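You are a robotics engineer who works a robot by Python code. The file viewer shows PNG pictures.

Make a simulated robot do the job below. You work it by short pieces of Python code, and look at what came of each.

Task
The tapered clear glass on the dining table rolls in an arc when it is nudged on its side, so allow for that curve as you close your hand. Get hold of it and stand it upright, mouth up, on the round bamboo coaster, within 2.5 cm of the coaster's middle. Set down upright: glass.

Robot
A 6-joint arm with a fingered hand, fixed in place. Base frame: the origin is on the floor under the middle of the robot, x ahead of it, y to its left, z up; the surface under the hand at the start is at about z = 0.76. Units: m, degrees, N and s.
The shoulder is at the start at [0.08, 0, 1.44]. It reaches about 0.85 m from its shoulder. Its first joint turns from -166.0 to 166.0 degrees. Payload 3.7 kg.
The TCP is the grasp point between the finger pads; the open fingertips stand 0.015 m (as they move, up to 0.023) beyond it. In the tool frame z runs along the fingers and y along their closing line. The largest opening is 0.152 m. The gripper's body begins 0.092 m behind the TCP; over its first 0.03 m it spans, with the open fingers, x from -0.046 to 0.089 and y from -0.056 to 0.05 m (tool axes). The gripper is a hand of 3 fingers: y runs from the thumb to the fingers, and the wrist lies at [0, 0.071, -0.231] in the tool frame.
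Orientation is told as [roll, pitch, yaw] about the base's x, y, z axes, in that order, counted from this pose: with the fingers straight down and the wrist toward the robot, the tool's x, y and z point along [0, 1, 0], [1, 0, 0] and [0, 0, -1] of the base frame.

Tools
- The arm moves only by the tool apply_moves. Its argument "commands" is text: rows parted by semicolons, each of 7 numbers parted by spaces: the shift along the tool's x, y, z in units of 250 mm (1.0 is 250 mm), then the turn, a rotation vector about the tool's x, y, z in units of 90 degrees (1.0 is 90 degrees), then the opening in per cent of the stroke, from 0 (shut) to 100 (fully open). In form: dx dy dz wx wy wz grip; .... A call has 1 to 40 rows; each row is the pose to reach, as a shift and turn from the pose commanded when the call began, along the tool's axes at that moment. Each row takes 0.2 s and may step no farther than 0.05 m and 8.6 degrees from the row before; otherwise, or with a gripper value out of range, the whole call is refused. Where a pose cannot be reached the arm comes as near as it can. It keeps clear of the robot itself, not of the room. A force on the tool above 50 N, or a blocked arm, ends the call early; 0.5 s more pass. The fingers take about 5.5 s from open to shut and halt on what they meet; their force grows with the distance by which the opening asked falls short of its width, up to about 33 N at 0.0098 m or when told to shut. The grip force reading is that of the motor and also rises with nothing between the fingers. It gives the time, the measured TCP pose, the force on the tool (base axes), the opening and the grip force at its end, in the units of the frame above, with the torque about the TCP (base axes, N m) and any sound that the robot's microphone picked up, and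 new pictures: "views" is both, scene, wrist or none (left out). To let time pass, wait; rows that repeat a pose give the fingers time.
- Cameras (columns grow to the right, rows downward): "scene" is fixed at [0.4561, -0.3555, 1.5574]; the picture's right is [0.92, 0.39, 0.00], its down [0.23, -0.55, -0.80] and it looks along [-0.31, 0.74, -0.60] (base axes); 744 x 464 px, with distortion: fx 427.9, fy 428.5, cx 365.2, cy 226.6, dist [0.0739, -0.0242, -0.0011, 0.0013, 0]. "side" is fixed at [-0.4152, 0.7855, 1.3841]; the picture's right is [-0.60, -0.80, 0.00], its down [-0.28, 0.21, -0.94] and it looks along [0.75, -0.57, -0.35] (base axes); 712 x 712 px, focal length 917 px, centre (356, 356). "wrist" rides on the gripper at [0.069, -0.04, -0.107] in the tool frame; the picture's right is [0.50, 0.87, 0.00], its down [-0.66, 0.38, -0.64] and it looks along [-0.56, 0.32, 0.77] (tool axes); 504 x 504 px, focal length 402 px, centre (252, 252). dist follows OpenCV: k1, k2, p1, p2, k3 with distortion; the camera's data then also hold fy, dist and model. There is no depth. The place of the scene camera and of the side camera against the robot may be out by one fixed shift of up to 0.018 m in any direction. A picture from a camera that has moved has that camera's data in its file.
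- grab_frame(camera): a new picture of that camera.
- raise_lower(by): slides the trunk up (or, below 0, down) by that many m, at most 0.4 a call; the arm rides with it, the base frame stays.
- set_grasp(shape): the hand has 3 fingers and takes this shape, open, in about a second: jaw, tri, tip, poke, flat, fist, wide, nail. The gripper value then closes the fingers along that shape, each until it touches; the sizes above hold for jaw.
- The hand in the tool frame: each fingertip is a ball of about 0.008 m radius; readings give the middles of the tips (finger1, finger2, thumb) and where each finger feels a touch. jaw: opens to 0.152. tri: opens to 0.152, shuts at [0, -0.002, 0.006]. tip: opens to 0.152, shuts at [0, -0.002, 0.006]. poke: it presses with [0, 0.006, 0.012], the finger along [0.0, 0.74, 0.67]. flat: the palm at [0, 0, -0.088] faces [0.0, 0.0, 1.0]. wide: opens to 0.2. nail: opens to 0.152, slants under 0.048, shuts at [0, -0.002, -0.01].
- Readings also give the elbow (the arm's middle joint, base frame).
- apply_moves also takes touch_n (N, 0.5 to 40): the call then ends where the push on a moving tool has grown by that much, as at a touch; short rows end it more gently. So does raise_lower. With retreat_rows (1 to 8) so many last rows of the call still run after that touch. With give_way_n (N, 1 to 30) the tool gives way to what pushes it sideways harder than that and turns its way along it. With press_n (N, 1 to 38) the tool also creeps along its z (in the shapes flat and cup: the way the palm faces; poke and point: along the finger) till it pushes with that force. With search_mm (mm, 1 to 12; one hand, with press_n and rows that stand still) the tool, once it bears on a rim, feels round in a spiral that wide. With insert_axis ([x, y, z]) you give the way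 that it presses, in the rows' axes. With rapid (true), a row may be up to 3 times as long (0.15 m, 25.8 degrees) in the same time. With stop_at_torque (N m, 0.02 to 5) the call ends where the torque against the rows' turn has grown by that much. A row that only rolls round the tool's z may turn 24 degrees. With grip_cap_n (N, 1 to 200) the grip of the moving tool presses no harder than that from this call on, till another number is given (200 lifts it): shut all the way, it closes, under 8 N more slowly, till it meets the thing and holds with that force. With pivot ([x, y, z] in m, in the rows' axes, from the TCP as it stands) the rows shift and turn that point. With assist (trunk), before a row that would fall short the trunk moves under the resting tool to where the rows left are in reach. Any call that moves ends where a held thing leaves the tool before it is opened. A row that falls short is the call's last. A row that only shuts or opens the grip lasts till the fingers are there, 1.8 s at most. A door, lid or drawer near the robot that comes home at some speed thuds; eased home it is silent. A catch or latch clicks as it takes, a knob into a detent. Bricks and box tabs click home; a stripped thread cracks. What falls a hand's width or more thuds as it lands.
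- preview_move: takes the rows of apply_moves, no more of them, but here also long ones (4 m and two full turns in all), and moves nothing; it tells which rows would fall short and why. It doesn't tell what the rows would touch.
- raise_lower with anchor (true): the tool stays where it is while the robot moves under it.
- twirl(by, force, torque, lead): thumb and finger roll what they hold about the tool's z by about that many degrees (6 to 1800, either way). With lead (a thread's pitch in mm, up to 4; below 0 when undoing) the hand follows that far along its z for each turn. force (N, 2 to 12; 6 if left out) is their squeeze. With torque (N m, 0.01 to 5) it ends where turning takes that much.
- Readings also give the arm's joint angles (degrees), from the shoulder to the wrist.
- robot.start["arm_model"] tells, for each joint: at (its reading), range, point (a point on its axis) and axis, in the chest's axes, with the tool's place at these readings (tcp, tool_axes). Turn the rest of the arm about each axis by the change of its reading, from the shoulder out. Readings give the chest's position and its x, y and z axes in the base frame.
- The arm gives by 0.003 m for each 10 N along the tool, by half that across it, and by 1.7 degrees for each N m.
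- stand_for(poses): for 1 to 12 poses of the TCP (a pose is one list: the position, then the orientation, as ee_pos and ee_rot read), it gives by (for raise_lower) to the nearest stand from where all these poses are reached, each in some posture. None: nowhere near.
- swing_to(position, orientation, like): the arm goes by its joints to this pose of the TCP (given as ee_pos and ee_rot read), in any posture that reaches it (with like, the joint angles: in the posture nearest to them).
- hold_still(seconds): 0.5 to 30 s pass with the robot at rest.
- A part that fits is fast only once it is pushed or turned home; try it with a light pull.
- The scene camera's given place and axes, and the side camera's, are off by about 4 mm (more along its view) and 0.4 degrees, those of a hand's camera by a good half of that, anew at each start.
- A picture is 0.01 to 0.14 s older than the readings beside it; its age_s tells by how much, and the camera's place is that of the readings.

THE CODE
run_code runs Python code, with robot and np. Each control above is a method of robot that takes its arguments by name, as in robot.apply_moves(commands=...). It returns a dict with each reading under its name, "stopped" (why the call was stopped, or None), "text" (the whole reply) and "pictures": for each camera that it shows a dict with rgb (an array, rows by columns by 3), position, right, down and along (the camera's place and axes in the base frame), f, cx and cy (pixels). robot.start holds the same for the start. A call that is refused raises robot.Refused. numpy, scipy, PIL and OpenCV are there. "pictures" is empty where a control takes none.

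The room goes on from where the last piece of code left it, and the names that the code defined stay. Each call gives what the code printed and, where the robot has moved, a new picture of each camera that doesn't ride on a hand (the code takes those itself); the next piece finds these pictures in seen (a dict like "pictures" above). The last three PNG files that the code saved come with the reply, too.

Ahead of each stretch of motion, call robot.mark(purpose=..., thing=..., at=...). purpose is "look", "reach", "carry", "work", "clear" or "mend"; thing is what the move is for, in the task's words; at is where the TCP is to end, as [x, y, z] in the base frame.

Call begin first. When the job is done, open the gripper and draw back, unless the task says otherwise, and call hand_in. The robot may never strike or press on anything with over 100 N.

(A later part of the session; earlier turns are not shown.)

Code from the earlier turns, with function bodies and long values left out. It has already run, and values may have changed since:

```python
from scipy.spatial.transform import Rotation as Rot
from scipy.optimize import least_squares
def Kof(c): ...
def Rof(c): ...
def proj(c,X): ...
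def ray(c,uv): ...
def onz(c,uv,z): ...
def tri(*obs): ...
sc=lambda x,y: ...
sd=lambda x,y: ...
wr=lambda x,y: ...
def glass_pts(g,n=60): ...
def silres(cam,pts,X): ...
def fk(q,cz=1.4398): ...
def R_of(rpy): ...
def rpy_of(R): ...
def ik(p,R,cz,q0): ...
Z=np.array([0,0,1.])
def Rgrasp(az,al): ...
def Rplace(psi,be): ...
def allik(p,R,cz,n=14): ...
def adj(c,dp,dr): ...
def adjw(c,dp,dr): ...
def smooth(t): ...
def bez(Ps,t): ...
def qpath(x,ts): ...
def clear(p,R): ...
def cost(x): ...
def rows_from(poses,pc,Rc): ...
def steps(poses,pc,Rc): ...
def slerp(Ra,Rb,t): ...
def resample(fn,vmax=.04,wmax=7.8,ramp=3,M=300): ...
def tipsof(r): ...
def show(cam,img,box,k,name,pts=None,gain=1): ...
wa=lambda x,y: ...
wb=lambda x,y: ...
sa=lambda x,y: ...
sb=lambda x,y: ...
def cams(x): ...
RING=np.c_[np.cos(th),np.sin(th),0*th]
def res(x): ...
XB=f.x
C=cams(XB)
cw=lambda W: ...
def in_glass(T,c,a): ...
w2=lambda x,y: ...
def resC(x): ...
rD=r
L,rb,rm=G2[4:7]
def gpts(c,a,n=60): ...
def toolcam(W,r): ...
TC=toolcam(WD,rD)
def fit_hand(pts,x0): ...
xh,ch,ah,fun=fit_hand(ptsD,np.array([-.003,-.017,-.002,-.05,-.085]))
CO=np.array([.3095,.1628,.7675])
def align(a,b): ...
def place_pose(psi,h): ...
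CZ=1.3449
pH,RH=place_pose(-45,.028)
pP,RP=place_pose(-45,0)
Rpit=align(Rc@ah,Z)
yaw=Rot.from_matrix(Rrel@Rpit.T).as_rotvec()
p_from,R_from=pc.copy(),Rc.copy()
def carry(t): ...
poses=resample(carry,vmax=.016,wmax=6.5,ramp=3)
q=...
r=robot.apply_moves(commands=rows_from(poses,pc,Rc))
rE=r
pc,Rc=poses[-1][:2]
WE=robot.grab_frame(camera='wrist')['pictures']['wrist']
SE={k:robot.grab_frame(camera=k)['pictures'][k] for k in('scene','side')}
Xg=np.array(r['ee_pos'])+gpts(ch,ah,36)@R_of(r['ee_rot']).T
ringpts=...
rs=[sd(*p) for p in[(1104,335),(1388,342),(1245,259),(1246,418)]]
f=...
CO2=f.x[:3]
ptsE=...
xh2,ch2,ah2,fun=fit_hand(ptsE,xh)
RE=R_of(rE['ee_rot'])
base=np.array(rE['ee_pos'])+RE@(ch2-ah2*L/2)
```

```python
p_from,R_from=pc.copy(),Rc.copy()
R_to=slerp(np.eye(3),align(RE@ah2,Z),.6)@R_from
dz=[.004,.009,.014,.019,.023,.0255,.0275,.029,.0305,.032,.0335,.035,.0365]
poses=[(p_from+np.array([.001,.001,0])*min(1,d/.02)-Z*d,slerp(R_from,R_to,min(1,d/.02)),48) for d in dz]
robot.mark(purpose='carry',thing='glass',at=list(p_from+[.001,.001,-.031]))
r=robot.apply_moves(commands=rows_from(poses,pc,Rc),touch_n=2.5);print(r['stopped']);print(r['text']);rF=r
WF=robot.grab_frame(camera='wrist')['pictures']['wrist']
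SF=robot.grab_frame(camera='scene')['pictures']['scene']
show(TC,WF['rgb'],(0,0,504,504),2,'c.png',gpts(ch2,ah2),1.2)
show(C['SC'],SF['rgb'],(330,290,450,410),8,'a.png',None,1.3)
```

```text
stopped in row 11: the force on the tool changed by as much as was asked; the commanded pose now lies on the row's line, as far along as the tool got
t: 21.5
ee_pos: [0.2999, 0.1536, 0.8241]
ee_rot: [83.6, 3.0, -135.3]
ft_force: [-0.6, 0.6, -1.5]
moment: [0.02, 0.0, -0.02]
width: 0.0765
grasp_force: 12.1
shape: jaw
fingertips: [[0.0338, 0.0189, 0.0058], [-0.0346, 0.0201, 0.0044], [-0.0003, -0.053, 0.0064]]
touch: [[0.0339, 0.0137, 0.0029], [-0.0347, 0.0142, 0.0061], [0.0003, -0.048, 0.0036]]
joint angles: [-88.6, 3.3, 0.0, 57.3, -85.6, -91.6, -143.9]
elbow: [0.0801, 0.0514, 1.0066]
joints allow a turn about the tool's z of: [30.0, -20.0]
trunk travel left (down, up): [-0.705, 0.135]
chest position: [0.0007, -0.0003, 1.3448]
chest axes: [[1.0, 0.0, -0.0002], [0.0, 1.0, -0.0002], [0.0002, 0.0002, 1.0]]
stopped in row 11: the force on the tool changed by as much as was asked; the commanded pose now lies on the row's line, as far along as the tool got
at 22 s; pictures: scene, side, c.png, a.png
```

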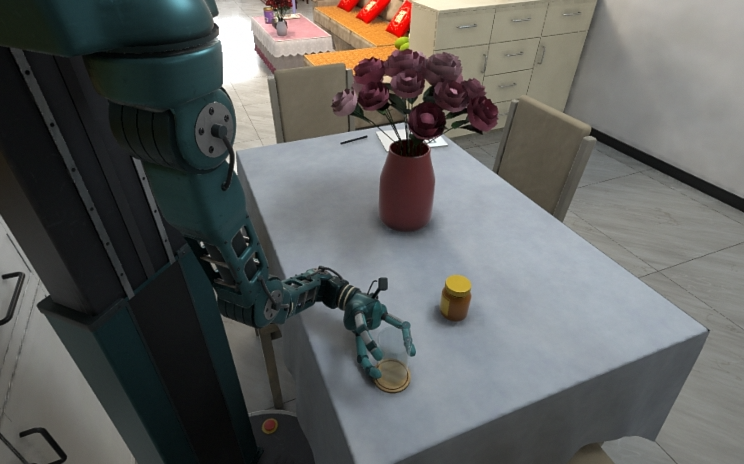

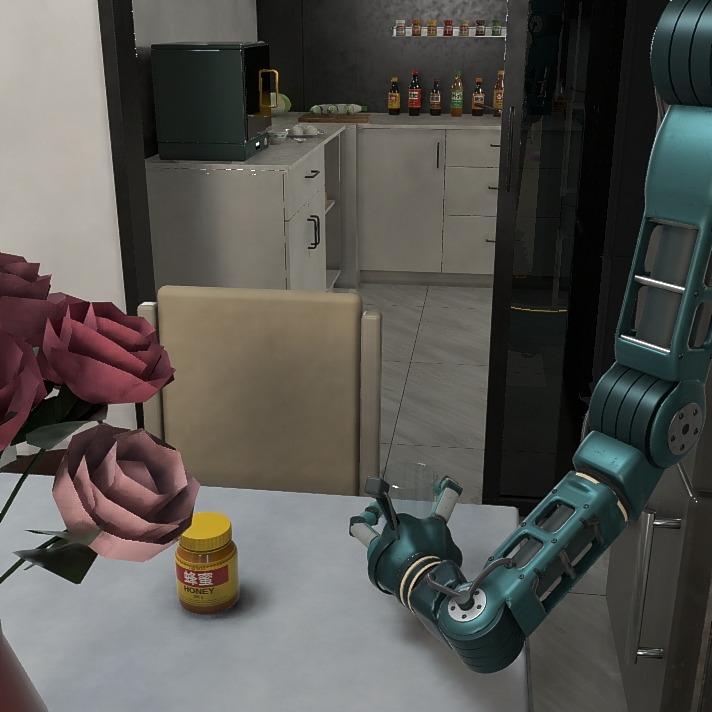

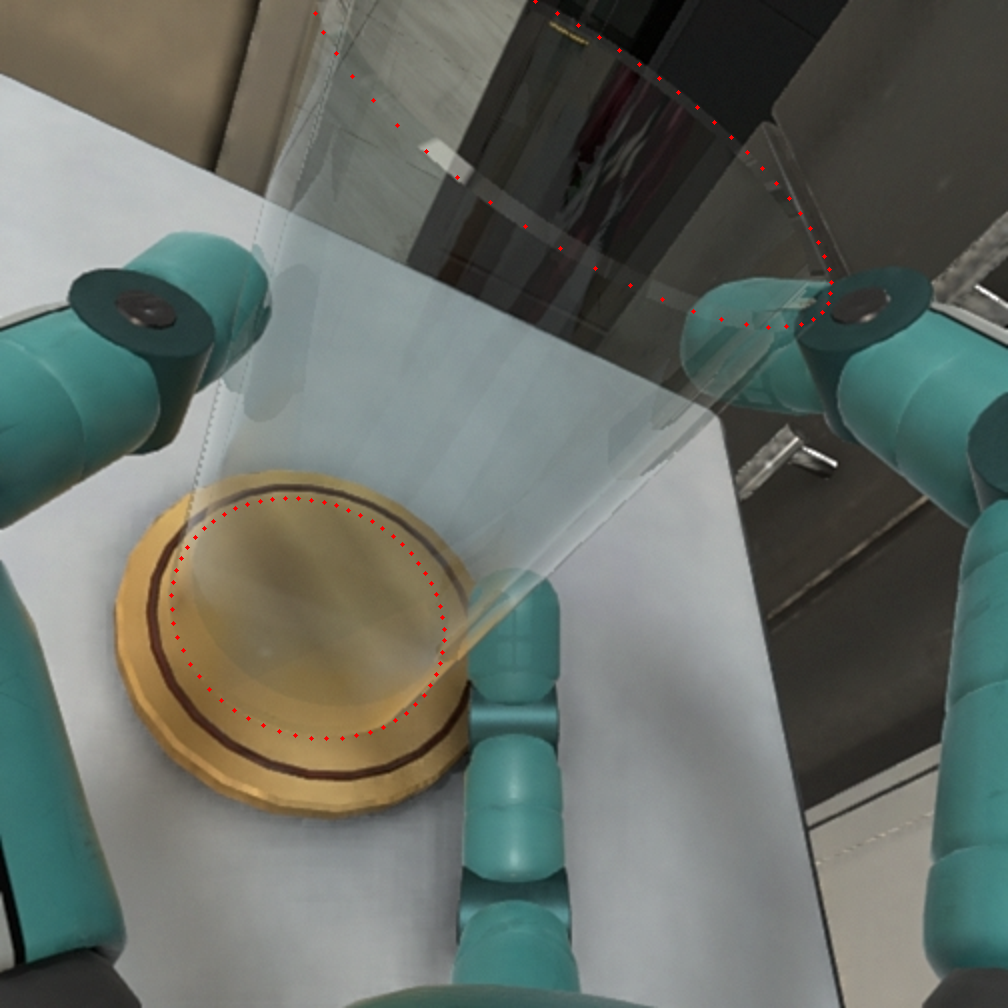

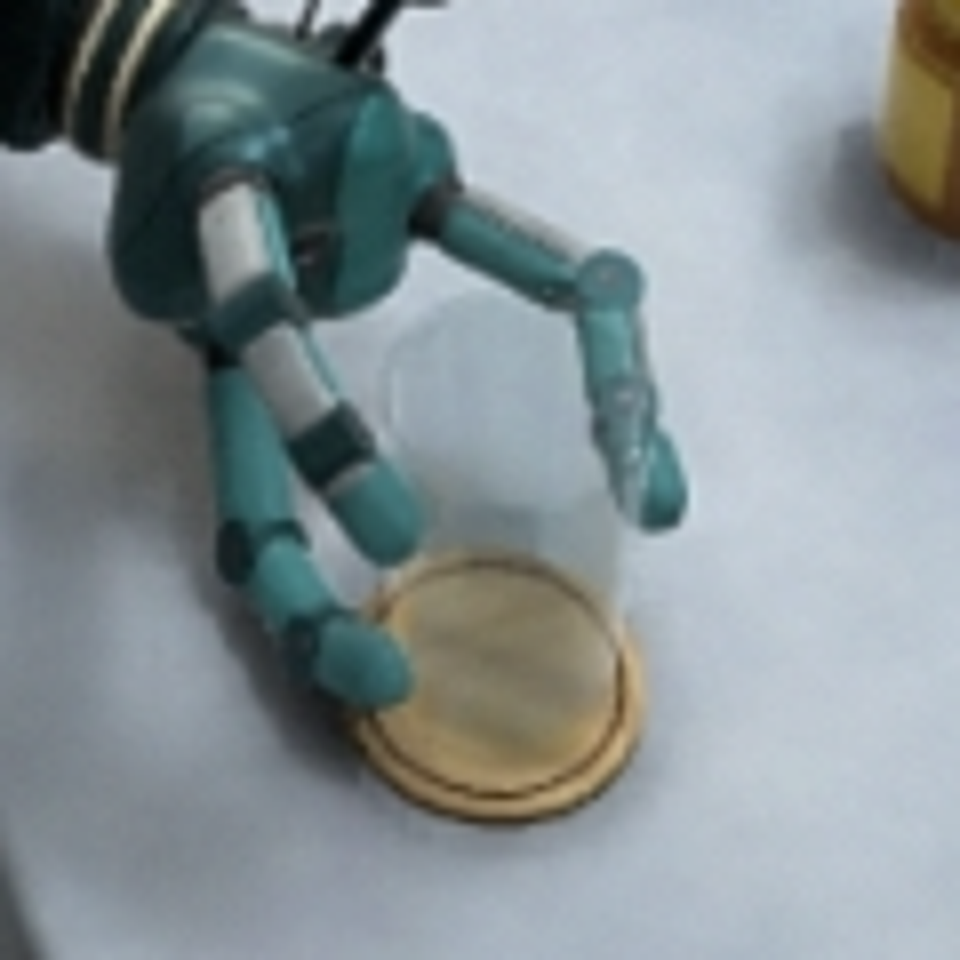

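```python
Rc=R_to;pc=np.array(rF['ee_pos'])
b=-Rc[:,2].copy();b[2]=0;b/=np.linalg.norm(b)
prof=[(0,-.0004,52),(0,-.0002,55.5),(0,.0015,59),(0,.0045,62.5),(0,.008,66),(.001,.0115,69.5),(.003,.015,73),(.008,.019,76),(.017,.024,78),(.031,.031,78),(.048,.041,78),(.066,.054,78),(.082,.068,78),(.093,.08,78),(.099,.088,78),(.10,.09,78)]
poses=[(pc+b*x+Z*z,Rc,g) for x,z,g in prof]
pv=robot.preview_move(commands=rows_from(poses,pc,Rc));print(pv['text'])
if pv['text'].startswith('every row is in reach'):
    robot.mark(purpose='clear',thing='glass',at=list(poses[-1][0]))
    r=robot.apply_moves(commands=rows_from(poses,pc,Rc));print(r['stopped']);print(r['text']);rG=r
    pc=poses[-1][0]
    WG=robot.grab_frame(camera='wrist')['pictures']['wrist']
    SG={k:robot.grab_frame(camera=k)['pictures'][k] for k in('scene','side')}
    Xc=gpts(CO2+Z*(L/2+.001),Z,30)
    show(cw(WG),WG['rgb'],(0,0,504,504),2,'c.png',Xc,1.2)
    show(C['SC'],SG['scene']['rgb'],(330,290,450,410),8,'a.png',Xc,1.3)
    show(C['SD'],SG['side']['rgb'],(320,420,520,600),6,'b.png',Xc,1.3)
```

```text
every row is in reach
fingertips at the last pose, as now bent (base frame): [[0.22, 0.202, 0.946], [0.216, 0.21, 0.878], [0.27, 0.256, 0.916]]
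None
t: 25.4
ee_pos: [0.2279, 0.2234, 0.9139]
ee_rot: [83.5, 3.1, -135.3]
ft_force: [-0.1, -0.1, 0.6]
moment: [-0.02, -0.01, 0.02]
width: 0.1144
grasp_force: 0.0
shape: jaw
fingertips: [[0.0582, 0.0345, 0.0063], [-0.0585, 0.0335, 0.0069], [-0.0011, -0.0681, 0.0066]]
joint angles: [-100.8, 9.2, 0.0, 71.7, -84.4, -105.0, -163.1]
elbow: [0.0622, 0.0878, 1.0126]
joints allow a turn about the tool's z of: [30.0, -10.0]
trunk travel left (down, up): [-0.705, 0.135]
chest position: [0.0005, -0.0003, 1.3448]
chest axes: [[1.0, 0.0, 0.0], [0.0, 1.0, -0.0001], [0.0, 0.0001, 1.0]]
at 25 s; pictures: scene, side, c.png, a.png, b.png
```

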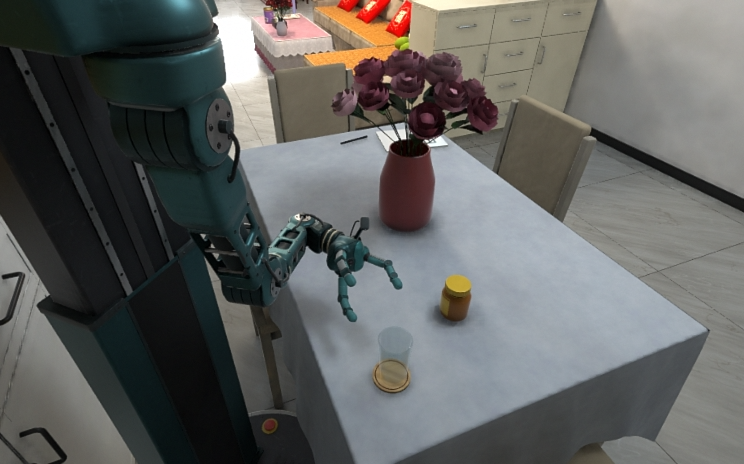

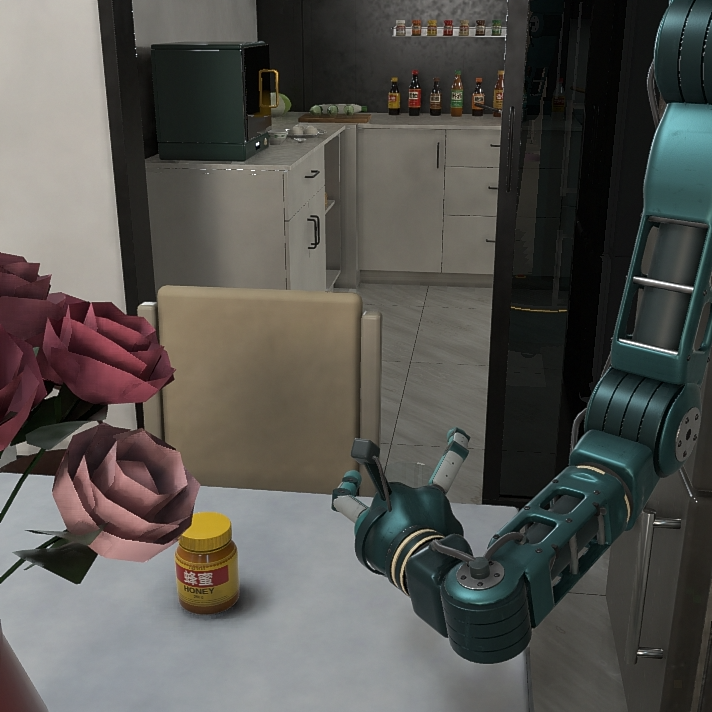

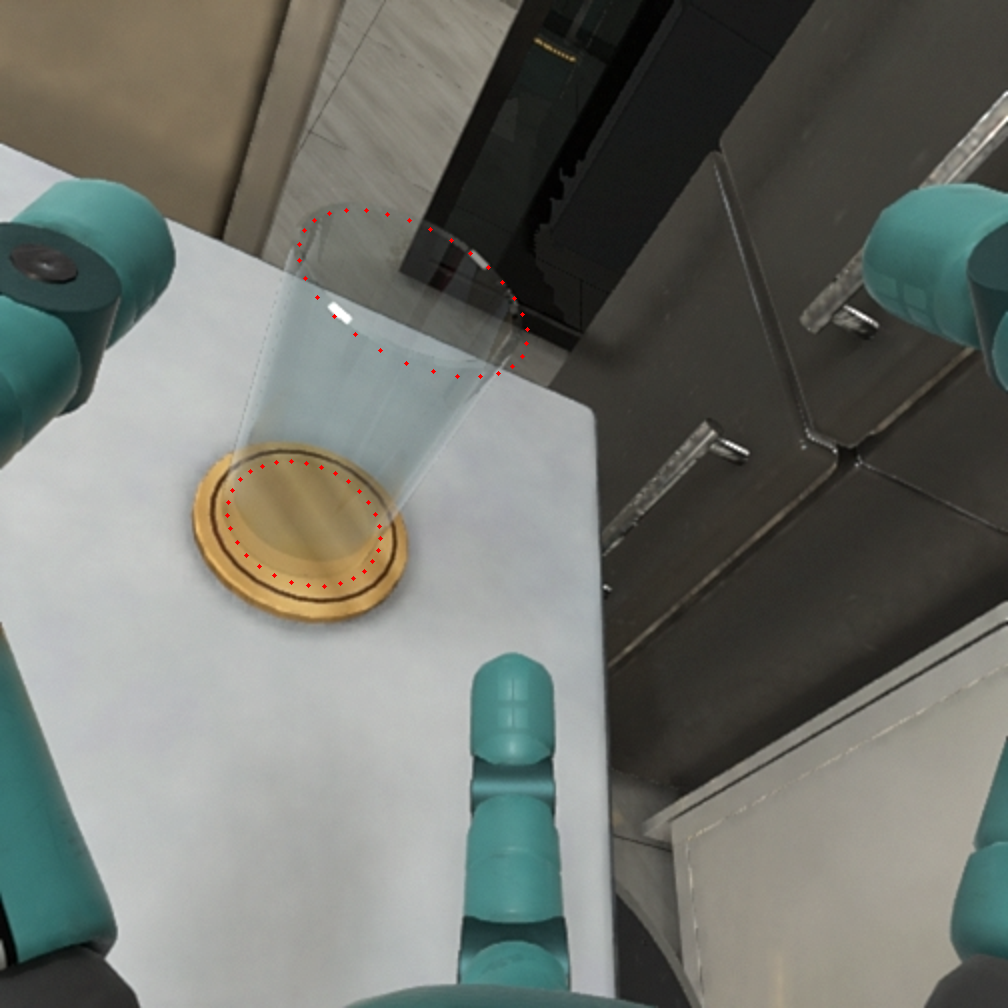

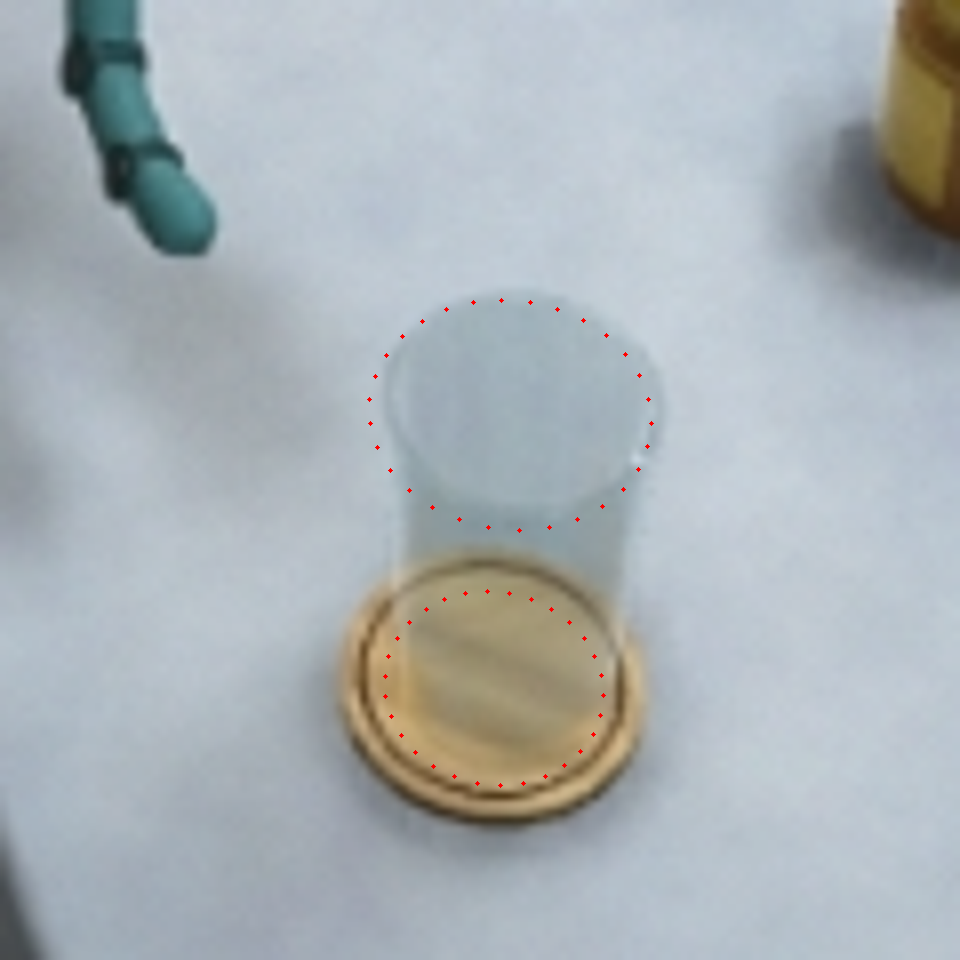

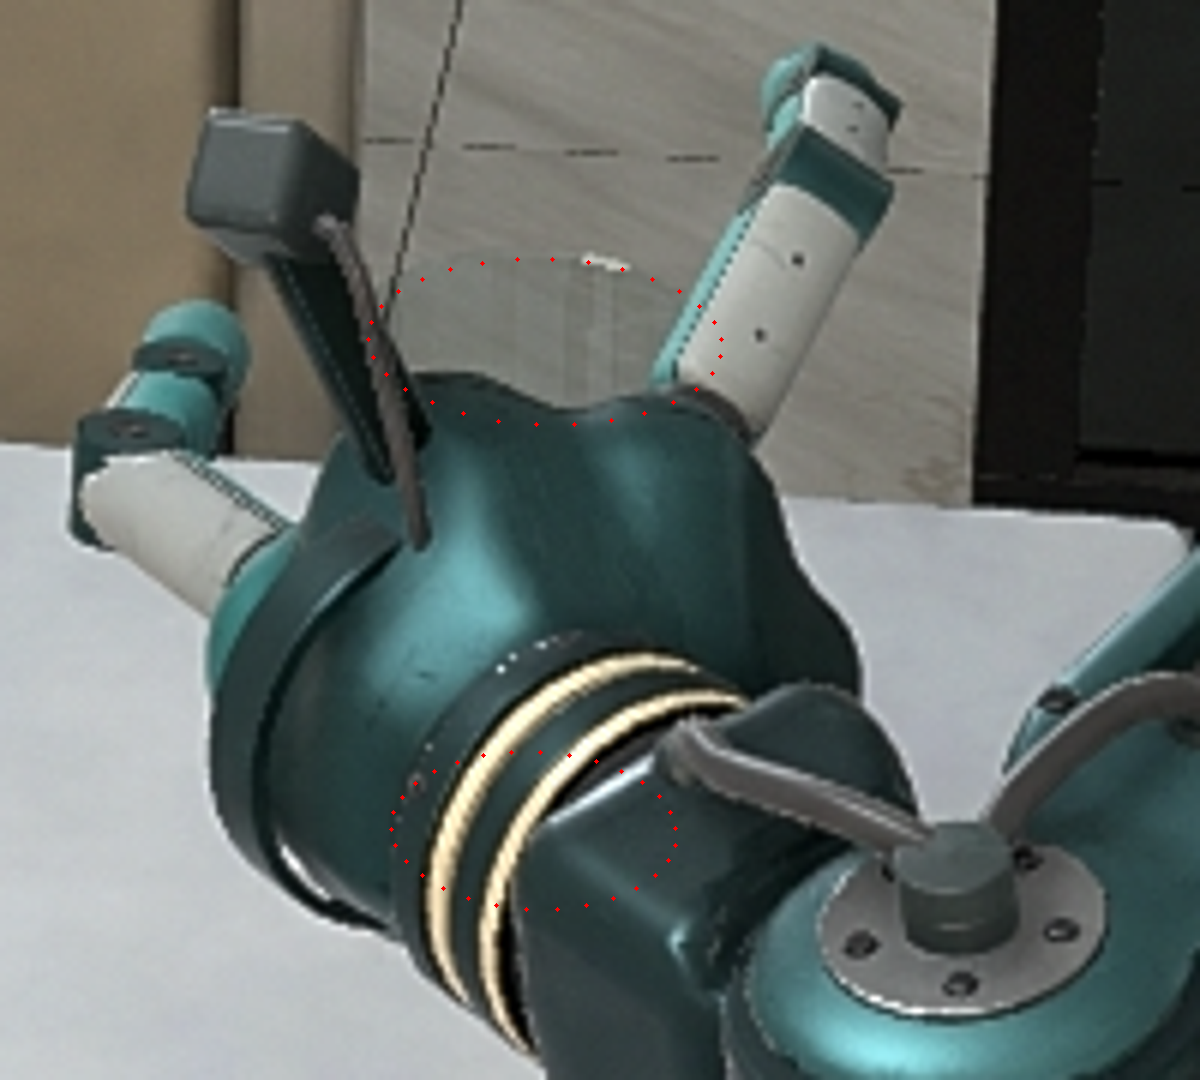

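Request:
hand_in()

```text
Handed in.
```

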